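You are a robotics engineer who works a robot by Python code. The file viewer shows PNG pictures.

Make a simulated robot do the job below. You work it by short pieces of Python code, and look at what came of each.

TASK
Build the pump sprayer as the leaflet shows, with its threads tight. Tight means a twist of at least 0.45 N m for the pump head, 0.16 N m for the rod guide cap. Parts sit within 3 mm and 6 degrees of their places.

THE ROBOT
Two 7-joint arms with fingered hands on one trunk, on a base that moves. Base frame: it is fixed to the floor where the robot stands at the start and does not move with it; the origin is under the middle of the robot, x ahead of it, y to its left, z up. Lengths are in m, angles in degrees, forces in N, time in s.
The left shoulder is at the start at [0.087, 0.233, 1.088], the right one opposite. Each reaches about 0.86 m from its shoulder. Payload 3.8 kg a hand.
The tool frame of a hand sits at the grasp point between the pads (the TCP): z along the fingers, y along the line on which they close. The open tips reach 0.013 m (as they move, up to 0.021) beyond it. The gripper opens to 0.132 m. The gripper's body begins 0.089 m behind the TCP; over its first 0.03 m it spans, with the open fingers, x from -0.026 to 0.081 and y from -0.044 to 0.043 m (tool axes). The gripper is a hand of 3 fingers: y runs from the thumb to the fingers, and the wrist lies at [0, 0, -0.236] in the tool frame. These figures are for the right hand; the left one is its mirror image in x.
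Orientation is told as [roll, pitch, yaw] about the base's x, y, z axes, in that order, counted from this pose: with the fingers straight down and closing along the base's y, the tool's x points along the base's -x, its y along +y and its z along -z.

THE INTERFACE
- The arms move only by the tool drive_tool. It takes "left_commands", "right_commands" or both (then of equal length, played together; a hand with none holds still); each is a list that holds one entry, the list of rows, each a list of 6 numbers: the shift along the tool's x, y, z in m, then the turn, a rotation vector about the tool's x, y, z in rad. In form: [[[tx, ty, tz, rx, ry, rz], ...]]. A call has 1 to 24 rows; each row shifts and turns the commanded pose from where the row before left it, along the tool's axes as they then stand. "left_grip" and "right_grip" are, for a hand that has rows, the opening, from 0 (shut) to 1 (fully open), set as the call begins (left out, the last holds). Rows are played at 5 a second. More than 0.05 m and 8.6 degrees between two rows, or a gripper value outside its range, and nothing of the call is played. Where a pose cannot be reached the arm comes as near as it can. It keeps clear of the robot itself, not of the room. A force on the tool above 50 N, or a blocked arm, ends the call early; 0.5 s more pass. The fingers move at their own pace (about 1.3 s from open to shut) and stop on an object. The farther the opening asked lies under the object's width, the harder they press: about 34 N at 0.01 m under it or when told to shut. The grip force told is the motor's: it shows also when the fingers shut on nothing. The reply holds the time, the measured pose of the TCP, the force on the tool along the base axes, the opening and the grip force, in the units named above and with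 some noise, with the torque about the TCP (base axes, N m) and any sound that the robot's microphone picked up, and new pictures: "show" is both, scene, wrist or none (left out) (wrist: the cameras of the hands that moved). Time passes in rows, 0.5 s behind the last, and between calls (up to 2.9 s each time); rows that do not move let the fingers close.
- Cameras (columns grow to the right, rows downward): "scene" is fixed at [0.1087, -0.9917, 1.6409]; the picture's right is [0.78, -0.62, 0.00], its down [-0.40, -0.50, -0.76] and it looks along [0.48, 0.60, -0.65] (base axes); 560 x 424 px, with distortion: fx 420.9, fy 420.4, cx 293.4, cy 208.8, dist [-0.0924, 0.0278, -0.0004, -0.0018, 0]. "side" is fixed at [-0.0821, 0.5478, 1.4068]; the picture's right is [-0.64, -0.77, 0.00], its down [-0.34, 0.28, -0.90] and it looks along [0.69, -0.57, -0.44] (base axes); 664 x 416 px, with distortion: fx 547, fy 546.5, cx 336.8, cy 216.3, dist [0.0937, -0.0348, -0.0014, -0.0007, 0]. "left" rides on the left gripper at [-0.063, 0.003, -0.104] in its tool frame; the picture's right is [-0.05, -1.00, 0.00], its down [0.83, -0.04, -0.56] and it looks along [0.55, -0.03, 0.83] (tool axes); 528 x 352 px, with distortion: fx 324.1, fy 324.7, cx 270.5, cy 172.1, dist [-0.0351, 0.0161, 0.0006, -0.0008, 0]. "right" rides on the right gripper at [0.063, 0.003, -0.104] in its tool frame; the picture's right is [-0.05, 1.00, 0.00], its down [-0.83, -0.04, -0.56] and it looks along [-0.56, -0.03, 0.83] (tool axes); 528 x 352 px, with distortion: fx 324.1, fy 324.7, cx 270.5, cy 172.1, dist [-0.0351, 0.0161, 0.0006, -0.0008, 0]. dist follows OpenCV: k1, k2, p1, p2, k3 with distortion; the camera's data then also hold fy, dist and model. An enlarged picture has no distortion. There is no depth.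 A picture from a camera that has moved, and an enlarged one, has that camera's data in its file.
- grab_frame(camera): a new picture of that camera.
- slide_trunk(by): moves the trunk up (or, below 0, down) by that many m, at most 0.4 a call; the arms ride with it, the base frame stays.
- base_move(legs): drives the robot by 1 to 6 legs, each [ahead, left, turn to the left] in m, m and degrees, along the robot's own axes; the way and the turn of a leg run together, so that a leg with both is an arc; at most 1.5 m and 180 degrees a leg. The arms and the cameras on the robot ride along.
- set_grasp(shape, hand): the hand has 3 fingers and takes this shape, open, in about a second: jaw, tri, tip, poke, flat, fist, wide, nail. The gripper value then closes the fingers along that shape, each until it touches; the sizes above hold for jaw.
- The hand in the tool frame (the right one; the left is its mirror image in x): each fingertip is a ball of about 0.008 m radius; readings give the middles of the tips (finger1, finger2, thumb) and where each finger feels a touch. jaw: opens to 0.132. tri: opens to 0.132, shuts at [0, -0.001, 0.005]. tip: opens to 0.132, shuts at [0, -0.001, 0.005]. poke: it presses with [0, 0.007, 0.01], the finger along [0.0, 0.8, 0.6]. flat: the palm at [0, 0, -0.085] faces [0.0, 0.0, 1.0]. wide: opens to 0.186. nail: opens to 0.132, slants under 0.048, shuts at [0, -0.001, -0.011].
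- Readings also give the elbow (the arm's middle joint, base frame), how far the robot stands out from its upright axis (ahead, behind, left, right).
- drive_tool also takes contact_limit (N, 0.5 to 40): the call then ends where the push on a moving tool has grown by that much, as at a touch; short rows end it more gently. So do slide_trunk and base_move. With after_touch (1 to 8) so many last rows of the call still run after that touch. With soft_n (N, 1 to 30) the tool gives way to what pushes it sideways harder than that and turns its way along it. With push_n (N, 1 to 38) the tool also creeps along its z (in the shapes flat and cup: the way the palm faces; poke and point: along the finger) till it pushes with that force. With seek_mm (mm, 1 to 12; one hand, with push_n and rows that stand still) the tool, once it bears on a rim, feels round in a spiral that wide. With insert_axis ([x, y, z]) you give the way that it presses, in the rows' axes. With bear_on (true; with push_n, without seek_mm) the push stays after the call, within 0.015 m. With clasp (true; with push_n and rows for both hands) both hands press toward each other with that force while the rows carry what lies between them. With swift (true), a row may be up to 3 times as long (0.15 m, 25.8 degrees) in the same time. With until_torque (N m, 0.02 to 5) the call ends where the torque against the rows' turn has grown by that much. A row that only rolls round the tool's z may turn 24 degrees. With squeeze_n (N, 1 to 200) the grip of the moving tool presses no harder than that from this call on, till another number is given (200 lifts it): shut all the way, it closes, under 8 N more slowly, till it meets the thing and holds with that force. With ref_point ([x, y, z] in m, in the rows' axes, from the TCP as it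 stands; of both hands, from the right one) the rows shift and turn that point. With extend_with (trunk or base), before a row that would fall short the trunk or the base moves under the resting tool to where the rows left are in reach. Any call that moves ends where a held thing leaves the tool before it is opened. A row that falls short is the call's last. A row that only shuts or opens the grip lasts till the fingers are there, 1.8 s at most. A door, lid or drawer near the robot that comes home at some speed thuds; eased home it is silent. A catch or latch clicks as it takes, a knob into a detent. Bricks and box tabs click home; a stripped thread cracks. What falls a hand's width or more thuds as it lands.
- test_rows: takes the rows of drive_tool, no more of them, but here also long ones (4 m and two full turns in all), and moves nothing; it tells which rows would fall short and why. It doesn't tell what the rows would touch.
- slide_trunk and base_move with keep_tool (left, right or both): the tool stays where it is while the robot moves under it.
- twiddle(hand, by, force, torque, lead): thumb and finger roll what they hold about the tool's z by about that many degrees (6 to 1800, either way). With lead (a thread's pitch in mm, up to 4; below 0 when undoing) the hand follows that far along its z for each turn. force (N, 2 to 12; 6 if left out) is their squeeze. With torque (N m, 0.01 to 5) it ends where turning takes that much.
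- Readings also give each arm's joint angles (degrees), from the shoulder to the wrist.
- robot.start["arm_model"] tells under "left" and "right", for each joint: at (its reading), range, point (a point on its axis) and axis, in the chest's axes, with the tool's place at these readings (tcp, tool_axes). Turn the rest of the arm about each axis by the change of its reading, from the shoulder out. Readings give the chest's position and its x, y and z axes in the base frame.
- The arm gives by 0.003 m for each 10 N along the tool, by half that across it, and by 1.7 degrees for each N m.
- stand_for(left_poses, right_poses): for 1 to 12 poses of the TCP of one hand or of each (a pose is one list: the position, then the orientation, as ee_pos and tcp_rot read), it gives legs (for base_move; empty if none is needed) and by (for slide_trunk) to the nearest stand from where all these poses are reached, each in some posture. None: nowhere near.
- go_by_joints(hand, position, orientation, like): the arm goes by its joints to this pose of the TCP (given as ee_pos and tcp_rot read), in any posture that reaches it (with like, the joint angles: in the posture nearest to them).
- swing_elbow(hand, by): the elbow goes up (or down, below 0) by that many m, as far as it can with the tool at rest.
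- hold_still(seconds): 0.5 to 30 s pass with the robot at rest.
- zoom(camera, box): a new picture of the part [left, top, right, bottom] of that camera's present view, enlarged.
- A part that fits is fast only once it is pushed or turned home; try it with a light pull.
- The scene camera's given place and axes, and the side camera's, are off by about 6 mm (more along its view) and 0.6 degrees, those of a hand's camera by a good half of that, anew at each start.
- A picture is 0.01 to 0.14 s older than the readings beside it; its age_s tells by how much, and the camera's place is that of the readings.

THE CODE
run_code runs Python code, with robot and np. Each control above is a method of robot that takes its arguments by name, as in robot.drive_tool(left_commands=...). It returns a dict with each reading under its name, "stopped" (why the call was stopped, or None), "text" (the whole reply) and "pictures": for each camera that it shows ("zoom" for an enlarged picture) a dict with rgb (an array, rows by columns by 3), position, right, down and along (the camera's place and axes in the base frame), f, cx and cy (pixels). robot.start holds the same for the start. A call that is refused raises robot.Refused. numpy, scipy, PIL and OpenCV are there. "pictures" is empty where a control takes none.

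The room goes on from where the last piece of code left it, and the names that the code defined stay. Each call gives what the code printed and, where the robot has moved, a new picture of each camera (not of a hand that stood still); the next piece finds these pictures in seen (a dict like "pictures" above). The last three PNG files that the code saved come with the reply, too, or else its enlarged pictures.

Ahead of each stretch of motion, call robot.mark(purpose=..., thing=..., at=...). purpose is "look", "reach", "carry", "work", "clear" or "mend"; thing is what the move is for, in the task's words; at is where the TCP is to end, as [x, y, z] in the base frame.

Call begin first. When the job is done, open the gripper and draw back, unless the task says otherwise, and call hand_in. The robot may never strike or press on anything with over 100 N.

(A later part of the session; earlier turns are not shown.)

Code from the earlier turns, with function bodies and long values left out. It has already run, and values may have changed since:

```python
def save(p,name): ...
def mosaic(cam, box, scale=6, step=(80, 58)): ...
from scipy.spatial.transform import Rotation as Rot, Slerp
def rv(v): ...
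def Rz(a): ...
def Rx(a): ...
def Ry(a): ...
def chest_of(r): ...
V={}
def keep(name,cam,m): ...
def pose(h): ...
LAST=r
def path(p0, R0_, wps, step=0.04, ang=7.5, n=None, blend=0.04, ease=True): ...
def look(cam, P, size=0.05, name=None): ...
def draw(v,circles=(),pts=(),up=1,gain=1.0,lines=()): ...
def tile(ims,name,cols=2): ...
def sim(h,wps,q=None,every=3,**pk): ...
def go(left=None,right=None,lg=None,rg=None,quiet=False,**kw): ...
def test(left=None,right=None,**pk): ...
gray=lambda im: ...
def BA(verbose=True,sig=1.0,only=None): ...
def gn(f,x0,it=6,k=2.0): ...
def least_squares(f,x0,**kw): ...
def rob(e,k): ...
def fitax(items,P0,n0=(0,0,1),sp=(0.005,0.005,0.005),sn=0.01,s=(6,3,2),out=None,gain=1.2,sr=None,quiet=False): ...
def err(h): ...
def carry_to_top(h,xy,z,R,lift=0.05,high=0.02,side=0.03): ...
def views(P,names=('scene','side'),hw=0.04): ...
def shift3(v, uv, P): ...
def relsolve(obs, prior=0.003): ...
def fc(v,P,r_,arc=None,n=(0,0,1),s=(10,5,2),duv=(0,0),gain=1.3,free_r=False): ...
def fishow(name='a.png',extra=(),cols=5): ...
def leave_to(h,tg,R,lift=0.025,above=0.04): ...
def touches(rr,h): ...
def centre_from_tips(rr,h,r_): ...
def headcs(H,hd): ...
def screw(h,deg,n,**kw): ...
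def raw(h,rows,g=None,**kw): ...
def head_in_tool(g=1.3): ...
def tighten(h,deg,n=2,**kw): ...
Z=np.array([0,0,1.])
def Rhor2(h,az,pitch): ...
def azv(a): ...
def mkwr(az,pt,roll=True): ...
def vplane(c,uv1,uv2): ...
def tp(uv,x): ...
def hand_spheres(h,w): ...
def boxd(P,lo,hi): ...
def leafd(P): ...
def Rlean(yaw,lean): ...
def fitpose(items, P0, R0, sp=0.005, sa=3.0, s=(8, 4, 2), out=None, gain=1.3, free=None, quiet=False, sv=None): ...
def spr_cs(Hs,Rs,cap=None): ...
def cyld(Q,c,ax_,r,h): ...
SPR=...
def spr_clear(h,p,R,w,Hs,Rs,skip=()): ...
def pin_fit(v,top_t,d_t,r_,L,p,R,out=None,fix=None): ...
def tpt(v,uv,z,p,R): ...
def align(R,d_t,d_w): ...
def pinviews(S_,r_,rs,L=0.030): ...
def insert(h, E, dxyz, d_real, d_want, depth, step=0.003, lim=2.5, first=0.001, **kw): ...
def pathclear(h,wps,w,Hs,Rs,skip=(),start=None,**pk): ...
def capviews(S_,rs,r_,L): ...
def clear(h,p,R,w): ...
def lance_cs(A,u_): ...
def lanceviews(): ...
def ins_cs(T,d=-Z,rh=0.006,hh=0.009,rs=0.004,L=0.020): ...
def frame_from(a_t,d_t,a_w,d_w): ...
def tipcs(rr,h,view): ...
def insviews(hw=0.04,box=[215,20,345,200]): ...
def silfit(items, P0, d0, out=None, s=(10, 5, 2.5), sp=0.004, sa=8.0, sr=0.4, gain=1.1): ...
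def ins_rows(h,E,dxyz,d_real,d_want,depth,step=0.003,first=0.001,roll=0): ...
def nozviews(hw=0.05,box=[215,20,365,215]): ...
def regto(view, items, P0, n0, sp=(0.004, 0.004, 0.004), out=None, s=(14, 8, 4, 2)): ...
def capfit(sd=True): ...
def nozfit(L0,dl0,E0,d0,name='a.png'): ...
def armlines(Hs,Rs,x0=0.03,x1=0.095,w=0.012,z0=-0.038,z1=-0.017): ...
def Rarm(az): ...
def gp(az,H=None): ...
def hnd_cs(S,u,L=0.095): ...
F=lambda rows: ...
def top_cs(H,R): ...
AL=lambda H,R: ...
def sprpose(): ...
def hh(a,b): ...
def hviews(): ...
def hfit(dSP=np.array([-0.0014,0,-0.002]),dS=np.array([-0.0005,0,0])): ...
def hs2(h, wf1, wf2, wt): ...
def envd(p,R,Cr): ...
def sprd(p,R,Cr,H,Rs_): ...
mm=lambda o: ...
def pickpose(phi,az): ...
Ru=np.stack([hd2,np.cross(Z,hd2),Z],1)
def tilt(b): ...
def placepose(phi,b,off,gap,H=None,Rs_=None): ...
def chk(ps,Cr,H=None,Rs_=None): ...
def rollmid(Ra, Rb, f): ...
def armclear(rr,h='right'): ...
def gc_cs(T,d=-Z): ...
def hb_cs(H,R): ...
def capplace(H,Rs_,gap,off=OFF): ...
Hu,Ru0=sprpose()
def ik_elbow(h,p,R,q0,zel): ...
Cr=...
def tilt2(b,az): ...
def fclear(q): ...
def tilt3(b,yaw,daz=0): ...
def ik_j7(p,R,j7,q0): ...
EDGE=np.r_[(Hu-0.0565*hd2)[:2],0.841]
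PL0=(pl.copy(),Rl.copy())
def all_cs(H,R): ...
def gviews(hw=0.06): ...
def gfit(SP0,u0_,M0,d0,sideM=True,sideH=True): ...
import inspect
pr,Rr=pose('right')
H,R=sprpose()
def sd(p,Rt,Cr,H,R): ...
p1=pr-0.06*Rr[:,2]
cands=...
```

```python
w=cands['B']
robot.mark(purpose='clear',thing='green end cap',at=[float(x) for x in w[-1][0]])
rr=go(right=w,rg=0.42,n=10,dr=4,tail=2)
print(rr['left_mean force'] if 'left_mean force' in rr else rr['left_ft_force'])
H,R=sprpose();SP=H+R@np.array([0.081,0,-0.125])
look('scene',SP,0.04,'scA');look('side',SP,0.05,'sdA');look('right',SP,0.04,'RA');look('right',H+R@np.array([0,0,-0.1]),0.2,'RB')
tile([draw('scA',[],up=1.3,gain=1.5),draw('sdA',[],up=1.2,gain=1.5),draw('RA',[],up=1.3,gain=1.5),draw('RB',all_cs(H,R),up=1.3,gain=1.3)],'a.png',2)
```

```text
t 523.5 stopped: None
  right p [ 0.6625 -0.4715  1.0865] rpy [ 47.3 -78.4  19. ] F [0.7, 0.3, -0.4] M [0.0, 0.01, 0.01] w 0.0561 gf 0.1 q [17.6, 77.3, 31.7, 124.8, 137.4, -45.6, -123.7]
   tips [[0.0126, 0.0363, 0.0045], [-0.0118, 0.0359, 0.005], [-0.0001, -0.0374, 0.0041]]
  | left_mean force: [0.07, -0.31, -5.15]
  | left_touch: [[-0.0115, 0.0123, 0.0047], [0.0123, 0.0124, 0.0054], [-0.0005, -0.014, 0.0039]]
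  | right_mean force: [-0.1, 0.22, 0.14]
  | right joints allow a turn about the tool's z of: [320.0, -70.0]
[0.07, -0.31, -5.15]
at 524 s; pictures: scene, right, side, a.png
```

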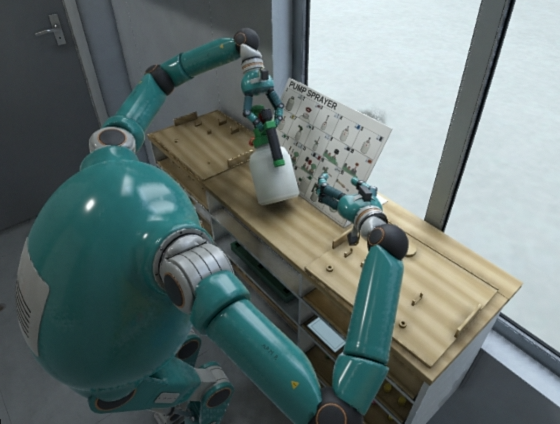

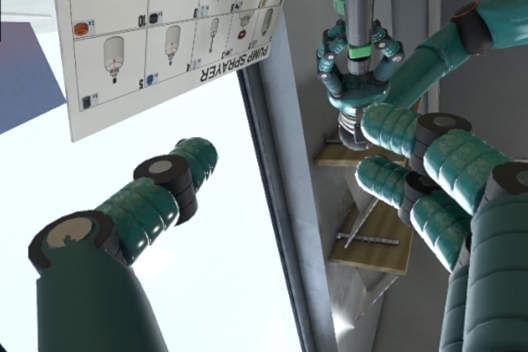

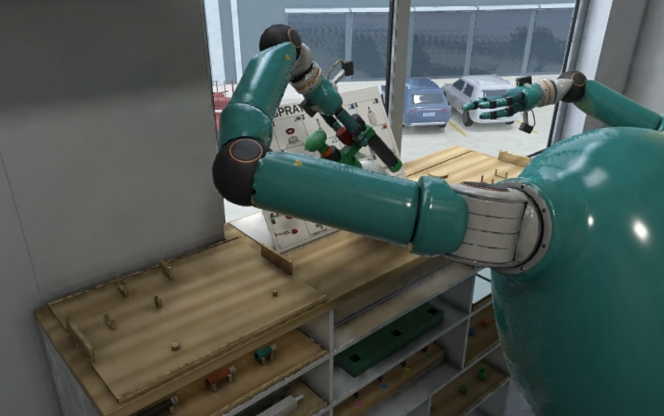

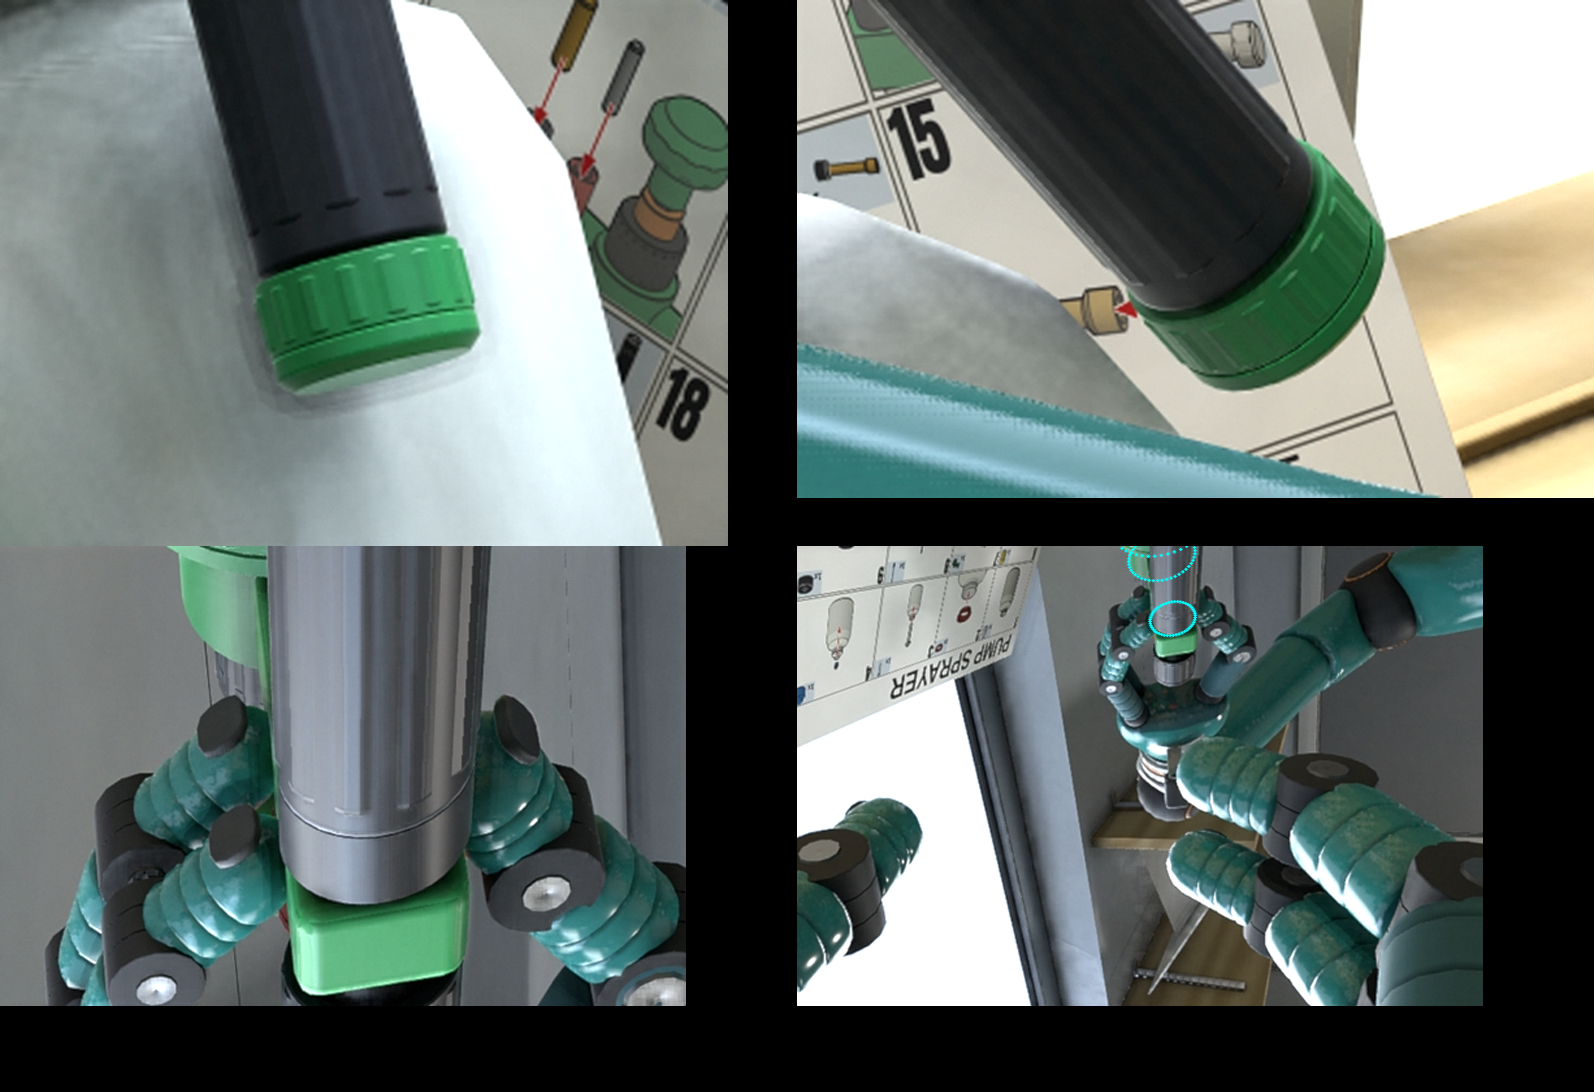

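```python
H,R=sprpose();pl,Rl=pose('left')
Ht,Rt_,Q=tilt(40);print(H,Ht,Rot.from_matrix(R@Rt_.T).as_rotvec(degrees=True), pl, EDGE+Q@(PL0[0]-EDGE))
look('scene',H+R@np.array([0,0,-0.1]),0.2,'scB');look('side',H+R@np.array([0,0,-0.05]),0.2,'sdB');keep('LB','left',mosaic('left',[150,0,400,352],2.2))
cs=all_cs(H,R)+[(H+R@np.array([0,0,-0.226]),0.057,R[:,2])]
tile([draw('scB',cs,up=1.6,gain=1.4),draw('sdB',cs,up=1.4,gain=1.4)],'a.png',2)
def tpose(b,dz=0):
    Q=tilt(b)[2];return (EDGE+Q@(PL0[0]-EDGE)+dz*Z,Q@PL0[1])
wl=[tpose(b,dz) for b,dz in ((32,0.002),(24,0.003),(16,0.004),(8,0.004),(0,0.004))]
q=sim('left',wl,every=2,n=12);test(left=wl,n=12)
```

```text
[ 0.7153 -0.0899  1.0505] [ 0.7132 -0.0902  1.0508] [0.052  0.2065 0.2411] [ 0.6998 -0.1484  1.0752] [ 0.6974 -0.1485  1.0755]
0 [ 0.697 -0.156  1.077] [ 111.   71.  -50.   95.  -50.   89. -135.] elbow [0.55 0.18 1.14] wrist [ 0.74 -0.02  1.26] err 0.0
2 [ 0.688 -0.185  1.08 ] [ 118.   66.  -53.   97.  -54.   91. -128.] elbow [0.57 0.16 1.15] wrist [ 0.72 -0.07  1.28] err 0.0
4 [ 0.679 -0.214  1.08 ] [ 123.   60.  -57.   97.  -58.   93. -122.] elbow [0.59 0.12 1.17] wrist [ 0.7  -0.12  1.3 ] err 0.0
6 [ 0.672 -0.243  1.075] [ 129.   54.  -61.   95.  -62.   96. -117.] elbow [0.6  0.08 1.19] wrist [ 0.69 -0.18  1.3 ] err 0.0
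8 [ 0.664 -0.271  1.066] [ 133.   47.  -64.   93.  -64.   98. -113.] elbow [0.6  0.04 1.2 ] wrist [ 0.67 -0.24  1.3 ] err 0.0
10 [ 0.657 -0.297  1.054] [ 136.   39.  -68.   90.  -67.  101. -110.] elbow [ 0.61 -0.01  1.21] wrist [ 0.66 -0.29  1.29] err 0.0
11 [ 0.655 -0.303  1.051] [ 137.   37.  -69.   89.  -67.  102. -109.] elbow [ 0.61 -0.02  1.22] wrist [ 0.65 -0.3   1.29] err 0.0
12 rows; every row is in reach
left fingertips at the last pose, as now bent (base frame): [[0.667, -0.318, 1.048], [0.673, -0.295, 1.048], [0.635, -0.297, 1.048]]
at 524 s; pictures: scene, side, a.png
```

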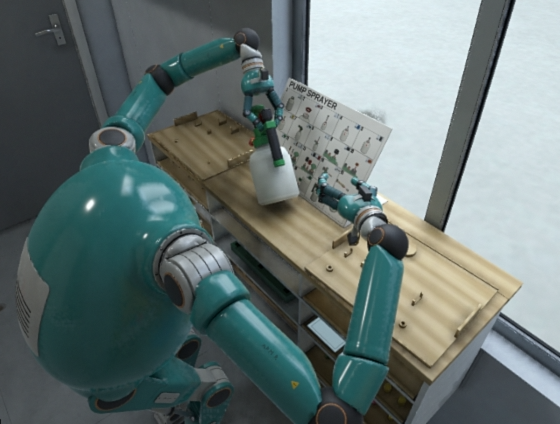

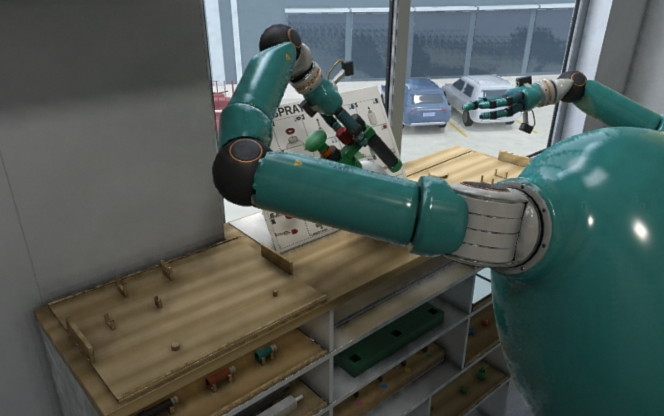

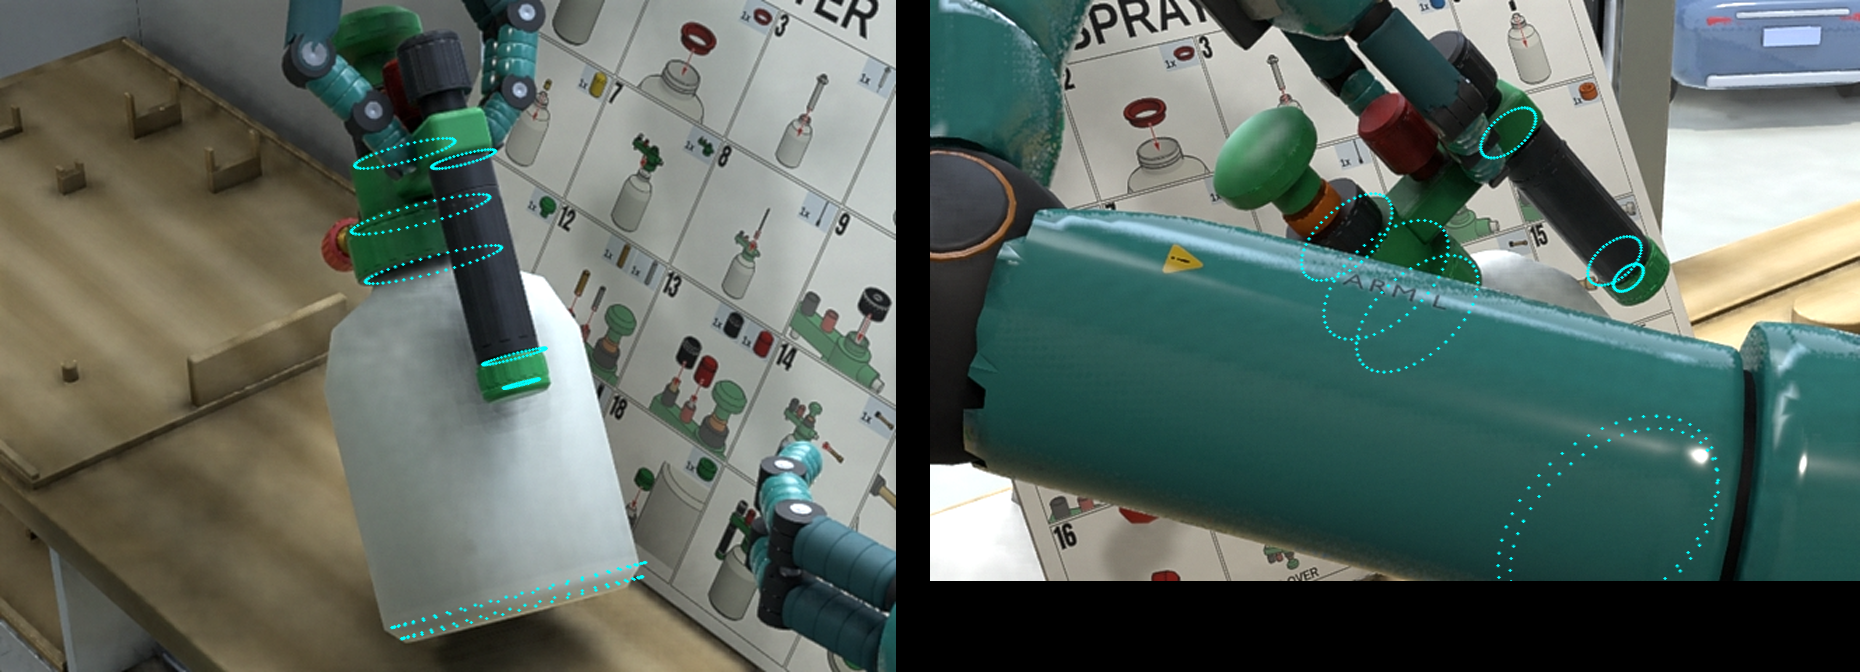

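```python
wl=[tpose(b,dz) for b,dz in ((32,0.001),(24,0.0015),(16,0.002),(8,0.002),(0,0.002))]
robot.mark(purpose='carry',thing='pump sprayer back upright onto the bench',at=[float(x) for x in PL0[0]])
rr=go(left=wl,n=16,tail=3,blend=0.015)
H,R=sprpose();print(H,Hu,Rot.from_matrix(R@Ru.T).as_rotvec(degrees=True))
look('scene',H+R@np.array([0,0,-0.1]),0.2,'scB');look('side',H+R@np.array([0,0,-0.05]),0.2,'sdB')
cs=all_cs(H,R)+[(H+R@np.array([0,0,-0.226]),0.057,R[:,2])]
tile([draw('scB',cs,up=1.6,gain=1.4),draw('sdB',cs,up=1.4,gain=1.4)],'a.png',2)
```

```text
t 527.4 stopped: None
  left p [ 0.6543 -0.3023  1.0509] rpy [   0.3    0.  -105.5] F [0.4, 0.0, -2.7] M [0.02, 0.02, -0.02] w 0.0222 gf 30.1 q [136.0, 36.9, -68.0, 89.6, -68.1, 102.2, -108.8]
   tips [[-0.0117, 0.0171, 0.004], [0.0121, 0.0177, 0.0048], [0.0003, -0.0198, 0.0031]]
  | left_mean force: [0.25, -0.24, -1.97]
  | left_touch: [[-0.0116, 0.0119, 0.0036], [0.0121, 0.0126, 0.0038], [-0.0001, -0.0135, 0.0031]]
  | right_mean force: [-0.23, -0.01, -0.31]
  | left joints allow a turn about the tool's z of: [60.0, -300.0]
[ 0.6708 -0.2423  1.0708] [ 0.6716 -0.2433  1.0674] [-0.1369 -0.3916 -0.3295]
at 527 s; pictures: scene, left, side, a.png
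```

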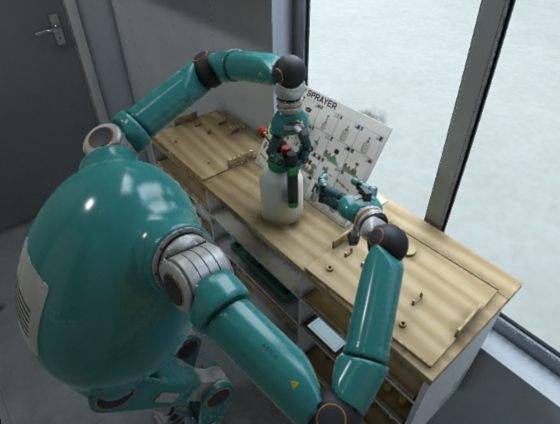

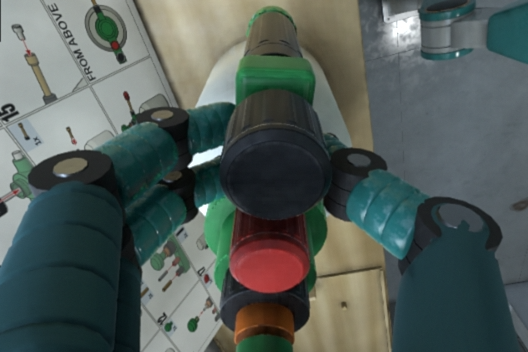

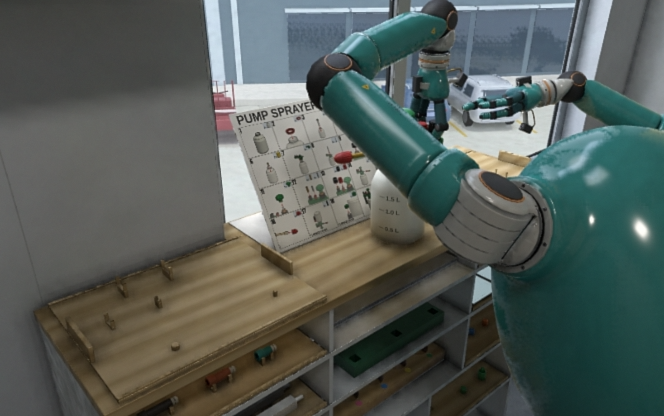

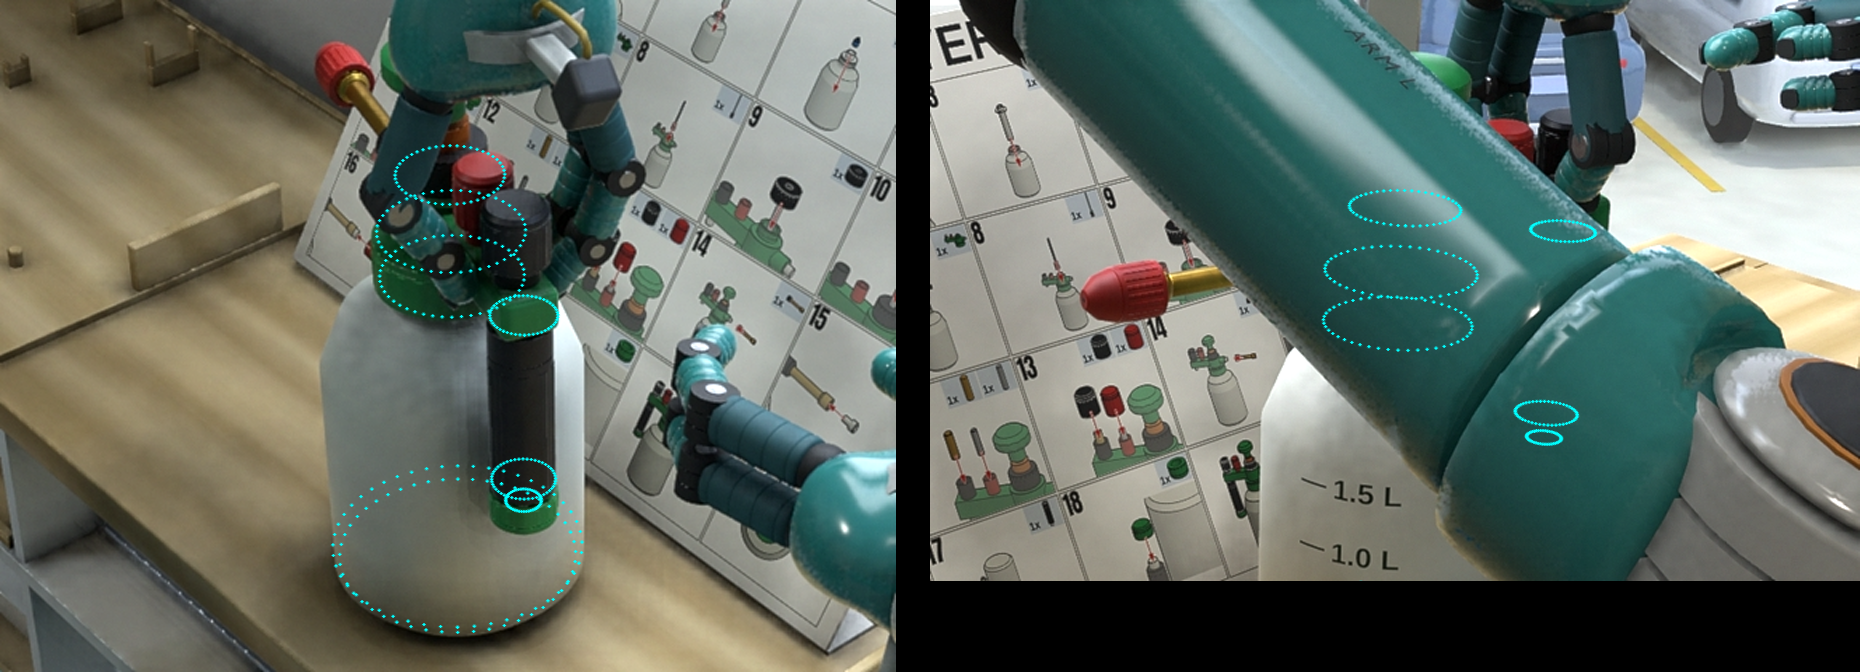

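```python
rr=raw('left',[[0,0,0.001,0,0,0]]*3+[[0]*6]*3)
H,R=sprpose();pl,Rl=pose('left');print(H,Hu,Rot.from_matrix(R@Ru.T).as_rotvec(degrees=True))
# plan the withdrawal
wl=[(pl+0.11*Z,Rl),(np.array([0.60,-0.16,1.21]),Rz(20)@Rl),(np.array([0.54,0.02,1.18]),Rz(50)@Rl)]
q=sim('left',wl,every=2);test(left=wl)
for w_ in (0.05,0.06,0.07): pathclear('left',wl,w_,Hu,Ru)
```

```text
t 528.7 stopped: None
  left p [ 0.6538 -0.3037  1.0485] rpy [   0.3    0.1 -105.5] F [1.4, -1.7, 2.7] M [0.01, 0.04, -0.01] w 0.0223 gf 30.1 q [135.8, 36.9, -68.0, 89.8, -68.2, 102.0, -108.6]
   tips [[-0.0117, 0.0171, 0.004], [0.0121, 0.0177, 0.0048], [0.0003, -0.0198, 0.0031]]
  | left_mean force: [0.43, -1.59, 1.44]
  | left_touch: [[-0.012, 0.0121, 0.0041], [0.0123, 0.012, 0.004], [-0.0003, -0.0143, 0.004]]
  | right_mean force: [-0.29, -0.12, 0.14]
  | left joints allow a turn about the tool's z of: [60.0, -300.0]
[ 0.6703 -0.2438  1.0684] [ 0.6716 -0.2433  1.0674] [-0.0918 -0.3843 -0.3394]
0 [ 0.654 -0.304  1.07 ] [ 138.   36.  -67.   87.  -67.  104. -109.] elbow [ 0.61 -0.02  1.22] wrist [ 0.65 -0.3   1.31] err 0.0
2 [ 0.652 -0.298  1.143] [ 145.   36.  -65.   77.  -63.  111. -113.] elbow [ 0.59 -0.03  1.26] wrist [ 0.65 -0.3   1.38] err 0.0
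4 [ 0.632 -0.245  1.179] [ 148.   44.  -65.   83.  -57.  114. -105.] elbow [0.57 0.01 1.28] wrist [ 0.63 -0.25  1.42] err 0.0
6 [ 0.606 -0.176  1.202] [154.  57. -71.  91. -49. 114. -99.] elbow [0.53 0.08 1.3 ] wrist [ 0.6  -0.18  1.44] err 0.0
8 [ 0.582 -0.105  1.201] [158.  71. -76. 100. -44. 114. -91.] elbow [0.49 0.14 1.3 ] wrist [ 0.58 -0.11  1.44] err 0.0
10 [ 0.558 -0.033  1.189] [167.  84. -88. 108. -42. 114. -87.] elbow [0.44 0.2  1.28] wrist [ 0.56 -0.03  1.43] err 0.0
11 [0.545 0.004 1.183] [169.  91. -90. 112. -43. 114. -84.] elbow [0.41 0.23 1.26] wrist [0.54 0.   1.41] err 12.8
12 [0.54 0.02 1.18] [169.  94. -91. 114. -44. 114. -82.] elbow [0.41 0.24 1.25] wrist [0.54 0.01 1.4 ] err 20.6
13 rows; left hand would fall short: row 12, 13 (row 12: joint 1, 6 at its end (1 is at the shoulder); short by 0.018 m and 3.0 degrees; another posture of the arm reaches the last pose; with extend_with the robot looks for a place from which the rows are in reach)
left fingertips at the last pose, as now bent (base frame): [[0.56, 0.021, 1.175], [0.546, 0.041, 1.175], [0.522, 0.01, 1.175]]
left {'red': 11, 'black': 10, 'under': 23, 'handle': 14, 'arm': 11}
left {'red': 16, 'black': 15, 'handle': 19, 'arm': 16}
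left {'red': 21, 'black': 20, 'handle': 23, 'arm': 21}
at 529 s; pictures: scene, side
```

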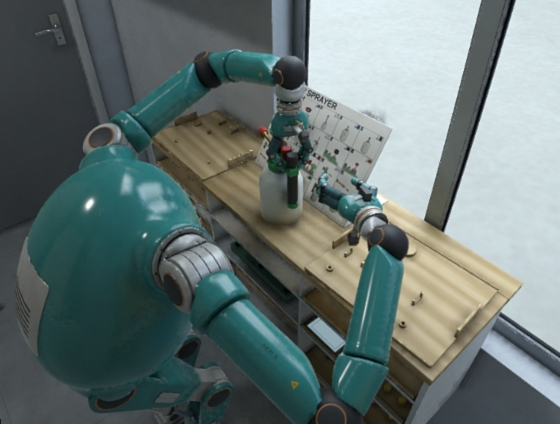

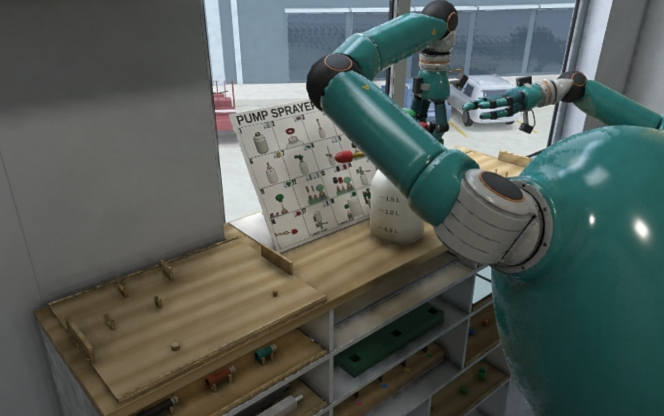

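```python
for nm,(Ra,Rb) in {'a':(Rx(-18)@Rz(10)@Rl,Rx(-40)@Rz(20)@Rl),'b':(Rx(-15)@Ry(-10)@Rz(15)@Rl,Rx(-35)@Ry(-25)@Rz(40)@Rl)}.items():
    wl=[(pl+0.105*Z,Rx(-5)@Rl),(np.array([0.615,-0.18,1.195]),Ra),(np.array([0.59,0.02,1.17]),Rb)]
    print(nm,Rb[:,2].round(2));q=sim('left',wl,every=2);test(left=wl);pathclear('left',wl,0.06,Hu,Ru)
    ps=path(pl,Rl,wl,n=60);print('knob',min(spr_clear('left',p,Rt,0.06,Hu,Ru)['knob'] for p,Rt in ps))
    globals()['wl_'+nm]=wl
```

```text
a [ 0.01 -0.64 -0.77]
0 [ 0.654 -0.304  1.069] [ 137.   37.  -67.   88.  -67.  103. -109.] elbow [ 0.61 -0.02  1.22] wrist [ 0.65 -0.3   1.31] err 0.0
2 [ 0.652 -0.298  1.138] [ 142.   39.  -63.   81.  -63.  107. -112.] elbow [ 0.59 -0.01  1.25] wrist [ 0.65 -0.28  1.37] err 0.0
4 [ 0.636 -0.246  1.173] [ 141.   50.  -58.   89.  -58.  107. -107.] elbow [0.58 0.05 1.25] wrist [ 0.64 -0.2   1.4 ] err 0.0
6 [ 0.617 -0.178  1.19 ] [ 138.   65.  -53.   98.  -51.  105. -104.] elbow [0.55 0.13 1.24] wrist [ 0.62 -0.1   1.41] err 0.0
8 [ 0.606 -0.106  1.186] [ 130.   81.  -48.  104.  -45.  101. -109.] elbow [0.5  0.21 1.21] wrist [ 0.61 -0.    1.4 ] err 0.0
10 [ 0.597 -0.033  1.177] [ 120.   98.  -46.  105.  -36.   98. -121.] elbow [0.42 0.26 1.19] wrist [0.6  0.1  1.37] err 0.0
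12 [0.59 0.02 1.17] [ 115.  110.  -50.  103.  -29.   96. -133.] elbow [0.36 0.28 1.18] wrist [0.59 0.17 1.35] err 0.0
13 rows; every row is in reach
left fingertips at the last pose, as now bent (base frame): [[0.607, 0.01, 1.173], [0.605, 0.029, 1.158], [0.569, 0.017, 1.167]]
left {'red': 16, 'black': 15, 'handle': 19, 'arm': 16}
knob 0.024826896314085897
b [ 0.43 -0.52 -0.74]
0 [ 0.654 -0.304  1.069] [ 137.   37.  -67.   88.  -67.  103. -109.] elbow [ 0.61 -0.02  1.22] wrist [ 0.65 -0.3   1.31] err 0.0
2 [ 0.652 -0.297  1.139] [ 142.   39.  -63.   82.  -63.  107. -111.] elbow [ 0.59 -0.01  1.25] wrist [ 0.65 -0.28  1.37] err 0.0
4 [ 0.635 -0.244  1.174] [ 143.   51.  -59.   92.  -60.  106. -103.] elbow [0.57 0.06 1.26] wrist [ 0.62 -0.2   1.41] err 0.0
6 [ 0.616 -0.175  1.191] [141.  67. -54. 105. -57. 102. -95.] elbow [0.54 0.14 1.25] wrist [ 0.57 -0.11  1.41] err 0.0
8 [ 0.605 -0.104  1.185] [135.  86. -50. 114. -53.  96. -93.] elbow [0.47 0.22 1.22] wrist [ 0.54 -0.01  1.4 ] err 0.0
10 [ 0.597 -0.032  1.177] [130. 108. -50. 120. -47.  86. -98.] elbow [0.37 0.27 1.19] wrist [0.51 0.08 1.37] err 0.0
12 [0.59 0.02 1.17] [ 129.  123.  -56.  121.  -43.   80. -105.] elbow [0.29 0.28 1.17] wrist [0.49 0.14 1.35] err 0.0
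13 rows; every row is in reach
left fingertips at the last pose, as now bent (base frame): [[0.609, 0.021, 1.176], [0.6, 0.036, 1.16], [0.574, 0.008, 1.165]]
left {'red': 16, 'black': 15, 'handle': 19, 'arm': 16}
knob 0.024893076584888003
at 529 s; pictures: scene, side
```

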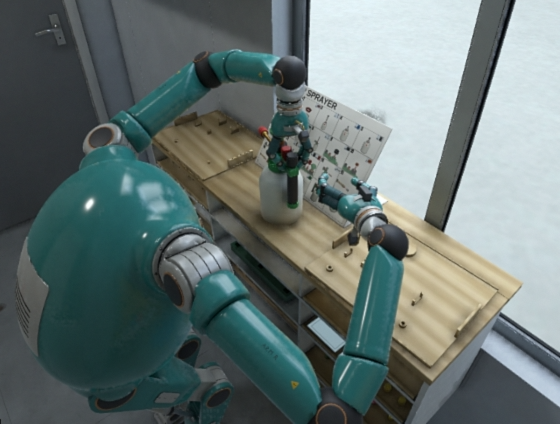

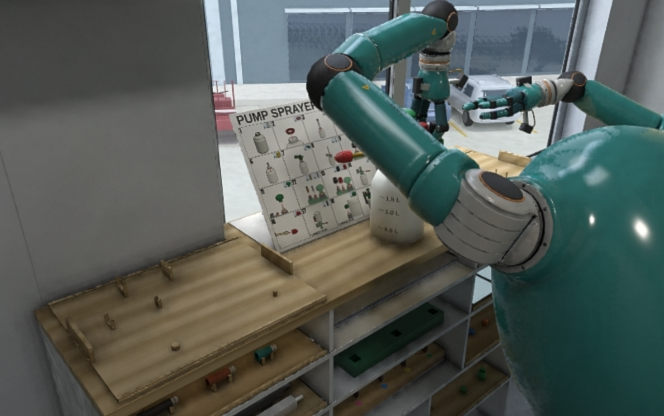

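```python
robot.mark(purpose='clear',thing='pump sprayer',at=[float(x) for x in wl_b[-1][0]])
rr=go(left=wl_b,lg=0.46,n=15,dl=4,tail=2)
print([l for l in rr['text'].split('\n') if 'heard' in l])
look('scene',Hu+np.array([0,0,-0.08]),0.22,'scB');look('side',Hu+np.array([0,0,-0.06]),0.24,'sdB')
cs=all_cs(Hu,Ru)+[(Hu+Ru@np.array([0,0,-0.226]),0.057,Ru[:,2])]
tile([draw('scB',cs,up=1.6,gain=1.4),draw('sdB',cs,up=1.4,gain=1.4)],'a.png',2)
look('scene',Hu+np.array([0,0,0.0]),0.10,'scA');look('side',Hu+np.array([0,0,0.0]),0.15,'sdA')
tile([draw('scA',[],up=1.6,gain=1.5),draw('sdA',[],up=1.5,gain=1.5)],'b.png',2)
```

```text
t 534.1 stopped: None
  left p [0.5909 0.0211 1.1696] rpy [  6.4 -41.9 -59.6] F [0.3, -0.1, -0.4] M [0.0, 0.02, 0.03] w 0.0605 gf 0.1 q [128.8, 122.8, -55.5, 120.8, -42.7, 80.2, -105.5]
   tips [[-0.0122, 0.0381, 0.0049], [0.0121, 0.0378, 0.0055], [0.0, -0.0397, 0.0041]]
  | left_mean force: [-0.34, 0.36, 0.05]
  | right_mean force: [-0.11, -0.15, 0.21]
  | left joints allow a turn about the tool's z of: [70.0, -300.0]
[]
at 534 s; pictures: scene, left, side, a.png, b.png
```

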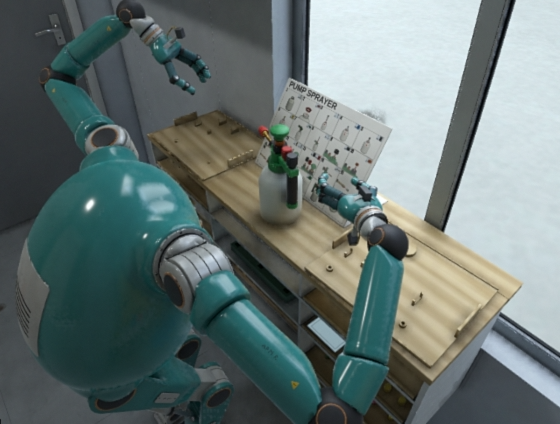

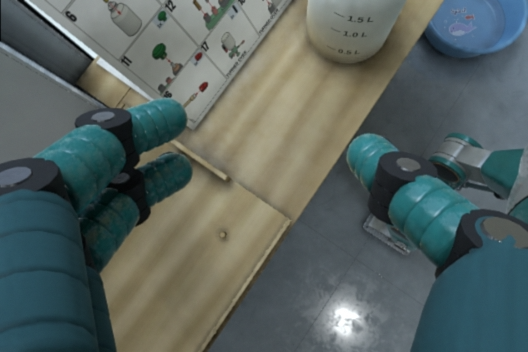

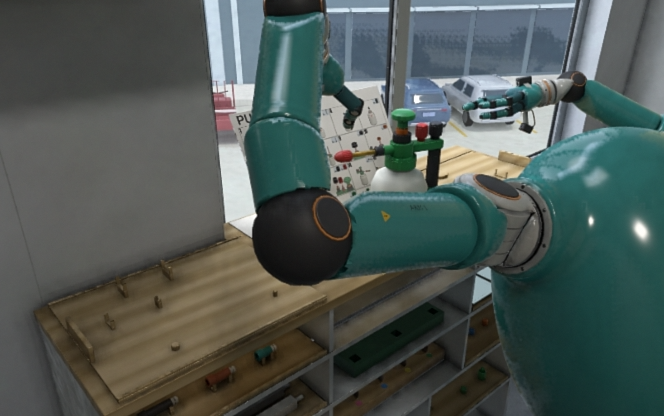

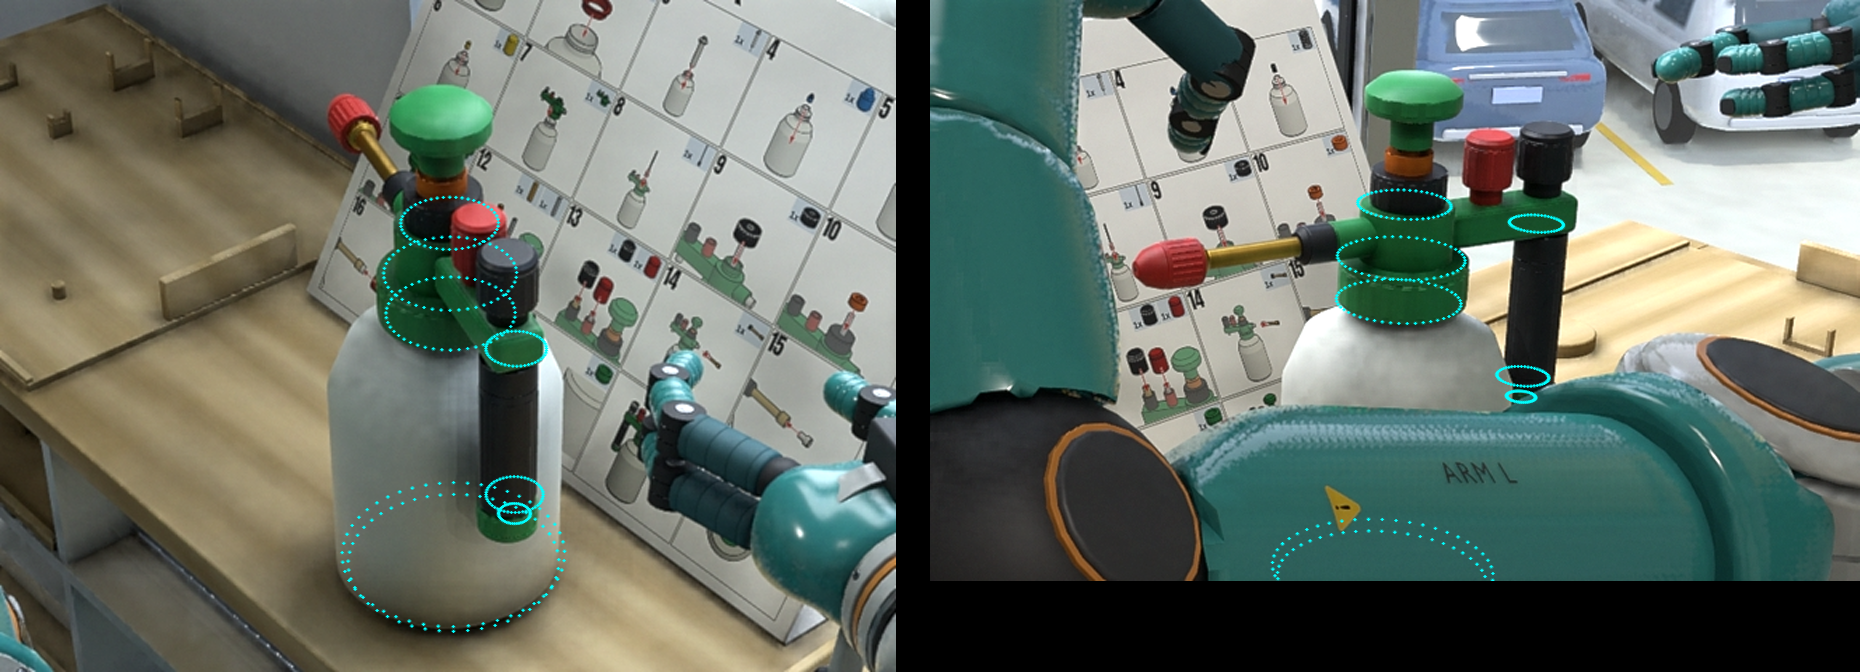

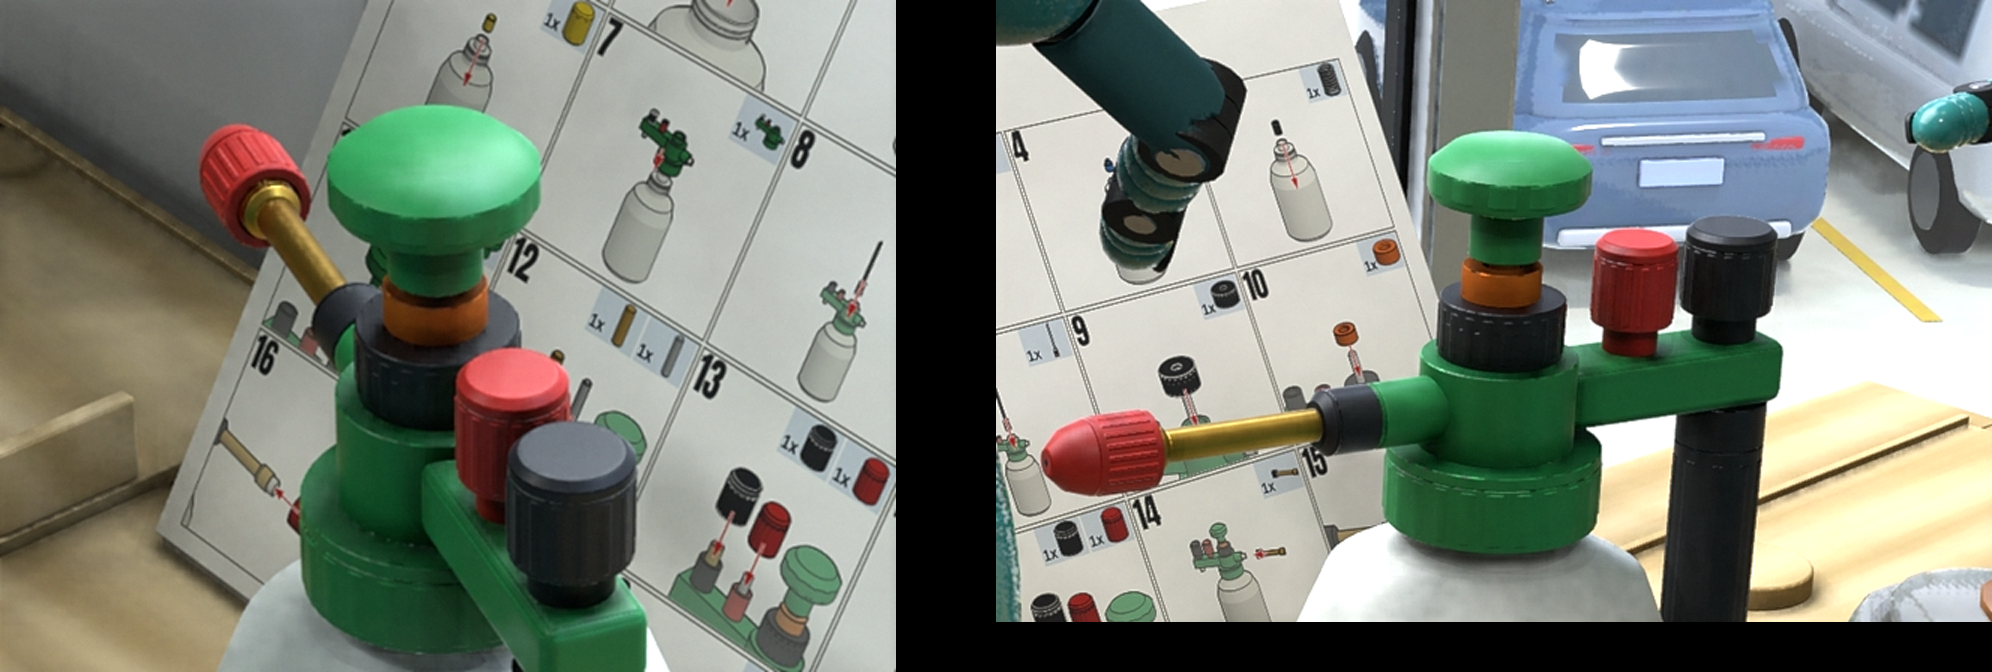

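```python
look('scene',np.array([0.72,-0.62,0.85]),0.24,'t1');look('scene',np.array([0.70,0.25,0.85]),0.24,'t2')
tile([draw('t1',[],up=1.5,gain=1.2),draw('t2',[],up=1.5,gain=1.4)],'a.png',2)
look('scene',np.array([0.80,-0.22,0.98]),0.24,'lf');look('scene',Hu+Ru@np.array([0.081,0,-0.12]),0.045,'cp')
tile([draw('lf',[],up=1.9,gain=1.3),draw('cp',[],up=1.3,gain=1.6)],'b.png',2)
st=robot.start['pictures']['scene']['rgb'];nw=robot.grab_frame(camera='scene')['pictures']['scene']['rgb']
import cv2
tile([cv2.resize(st,None,fx=1.6,fy=1.6),cv2.resize(nw,None,fx=1.6,fy=1.6)],'c.png',2)
```

```text
at 534 s; pictures: a.png, c.png
```

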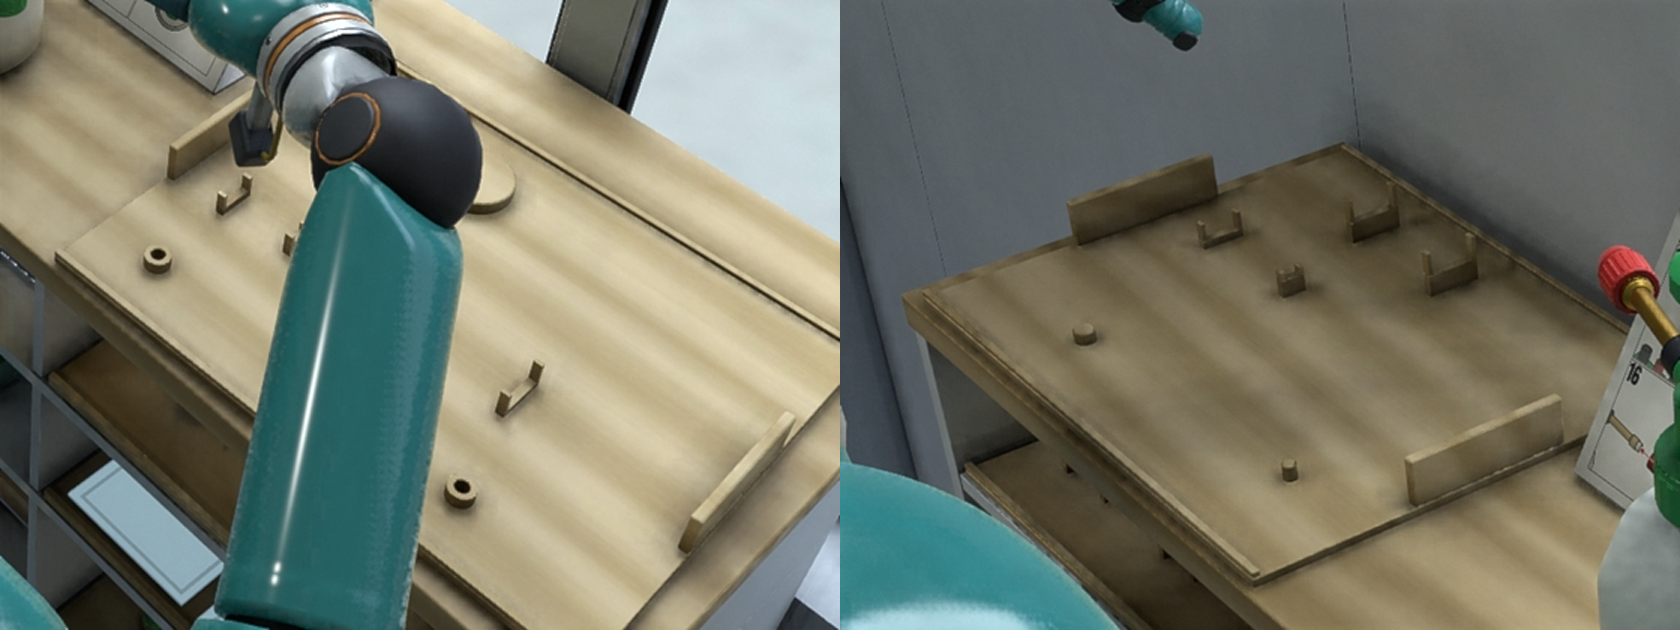

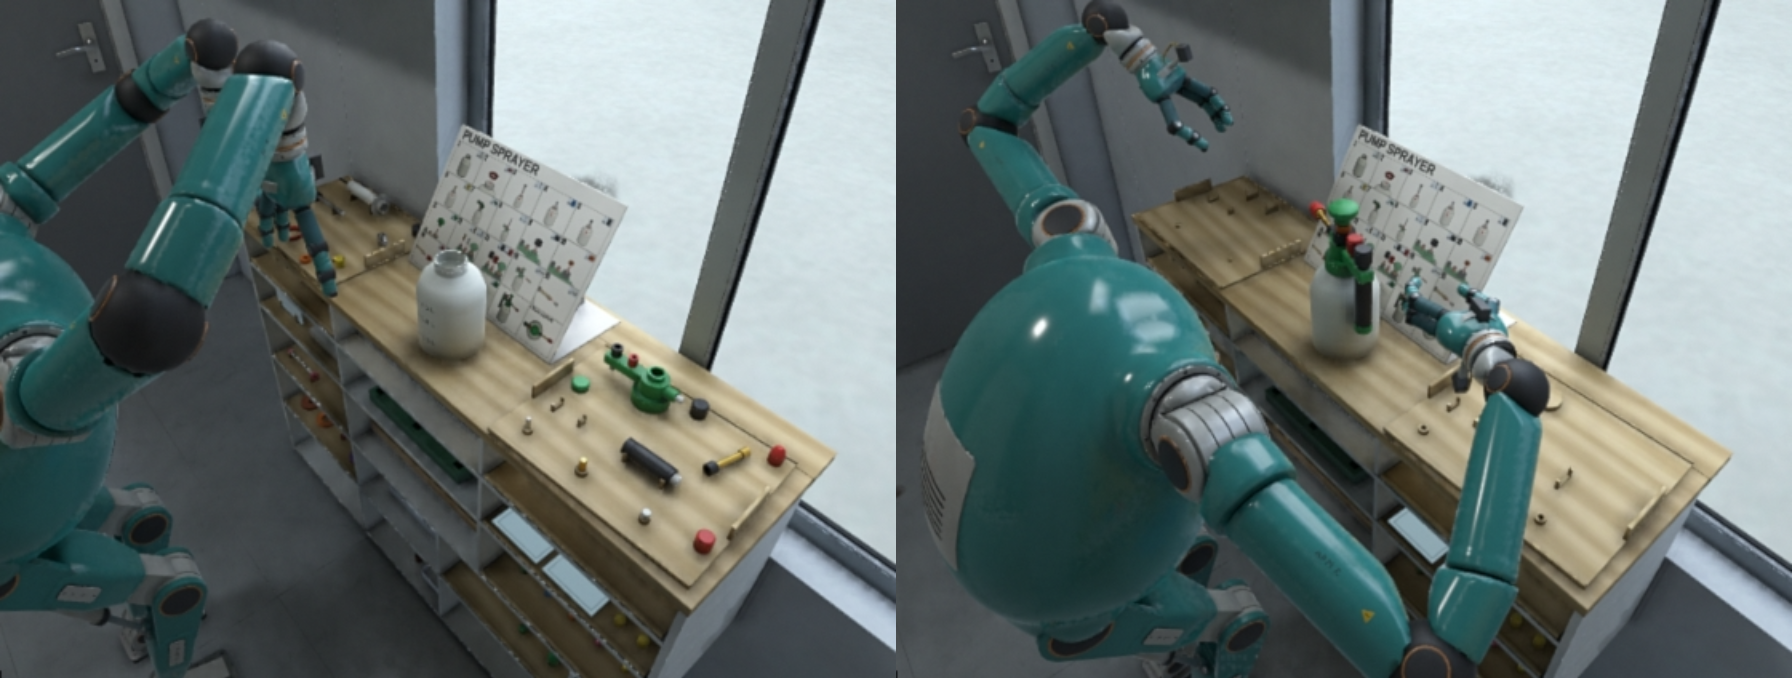

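```python
a=draw('lf',[],up=1.5,gain=1.3);b=draw('cp',[],up=1.2,gain=1.6)
save(a,'a.png');save(b,'b.png')
print([k for k in V.keys()][:80])
```

```text
['mL', 'mT', 'mS2', 'mS', 'mT2', 'mR', 'mR2', 'R0', 'side0', 'L1', 'R1', 'sc1', 'side1', 'L2', 'sc2', 'L3', 'L3b', 'L4', 'sd4', 'L4m', 'sd4m', 'L5', 'sd5', 'cylS', 'cylC', 'L6', 'sd6', 'L7', 'sd8', 'R2', 'L8', 'R3', 'sc3', 'sd9', 'R4', 'R5', 'L9', 'sd10', 'sc4', 'L9b', 'L10', 'R6', 'sc5', 'sd11', 'L11', 'L12', 'L13', 'L14', 'R7', 'R8', 'sd12', 'R9', 'L15', 'sdK', 'scK', 'sd13', 'sc6', 'R10', 'L16', 'sd14', 'sc7', 'L17', 'sd15', 'sc8', 'sc9', 'L18', 'sd16', 'sd17', 'sc10', 'L19', 'sc11', 'L20', 'sc12', 'sc13', 'sd18', 'sdO', 'scO', 'L21', 'sdO2', 'sc14']
at 534 s; pictures: a.png, b.png
```

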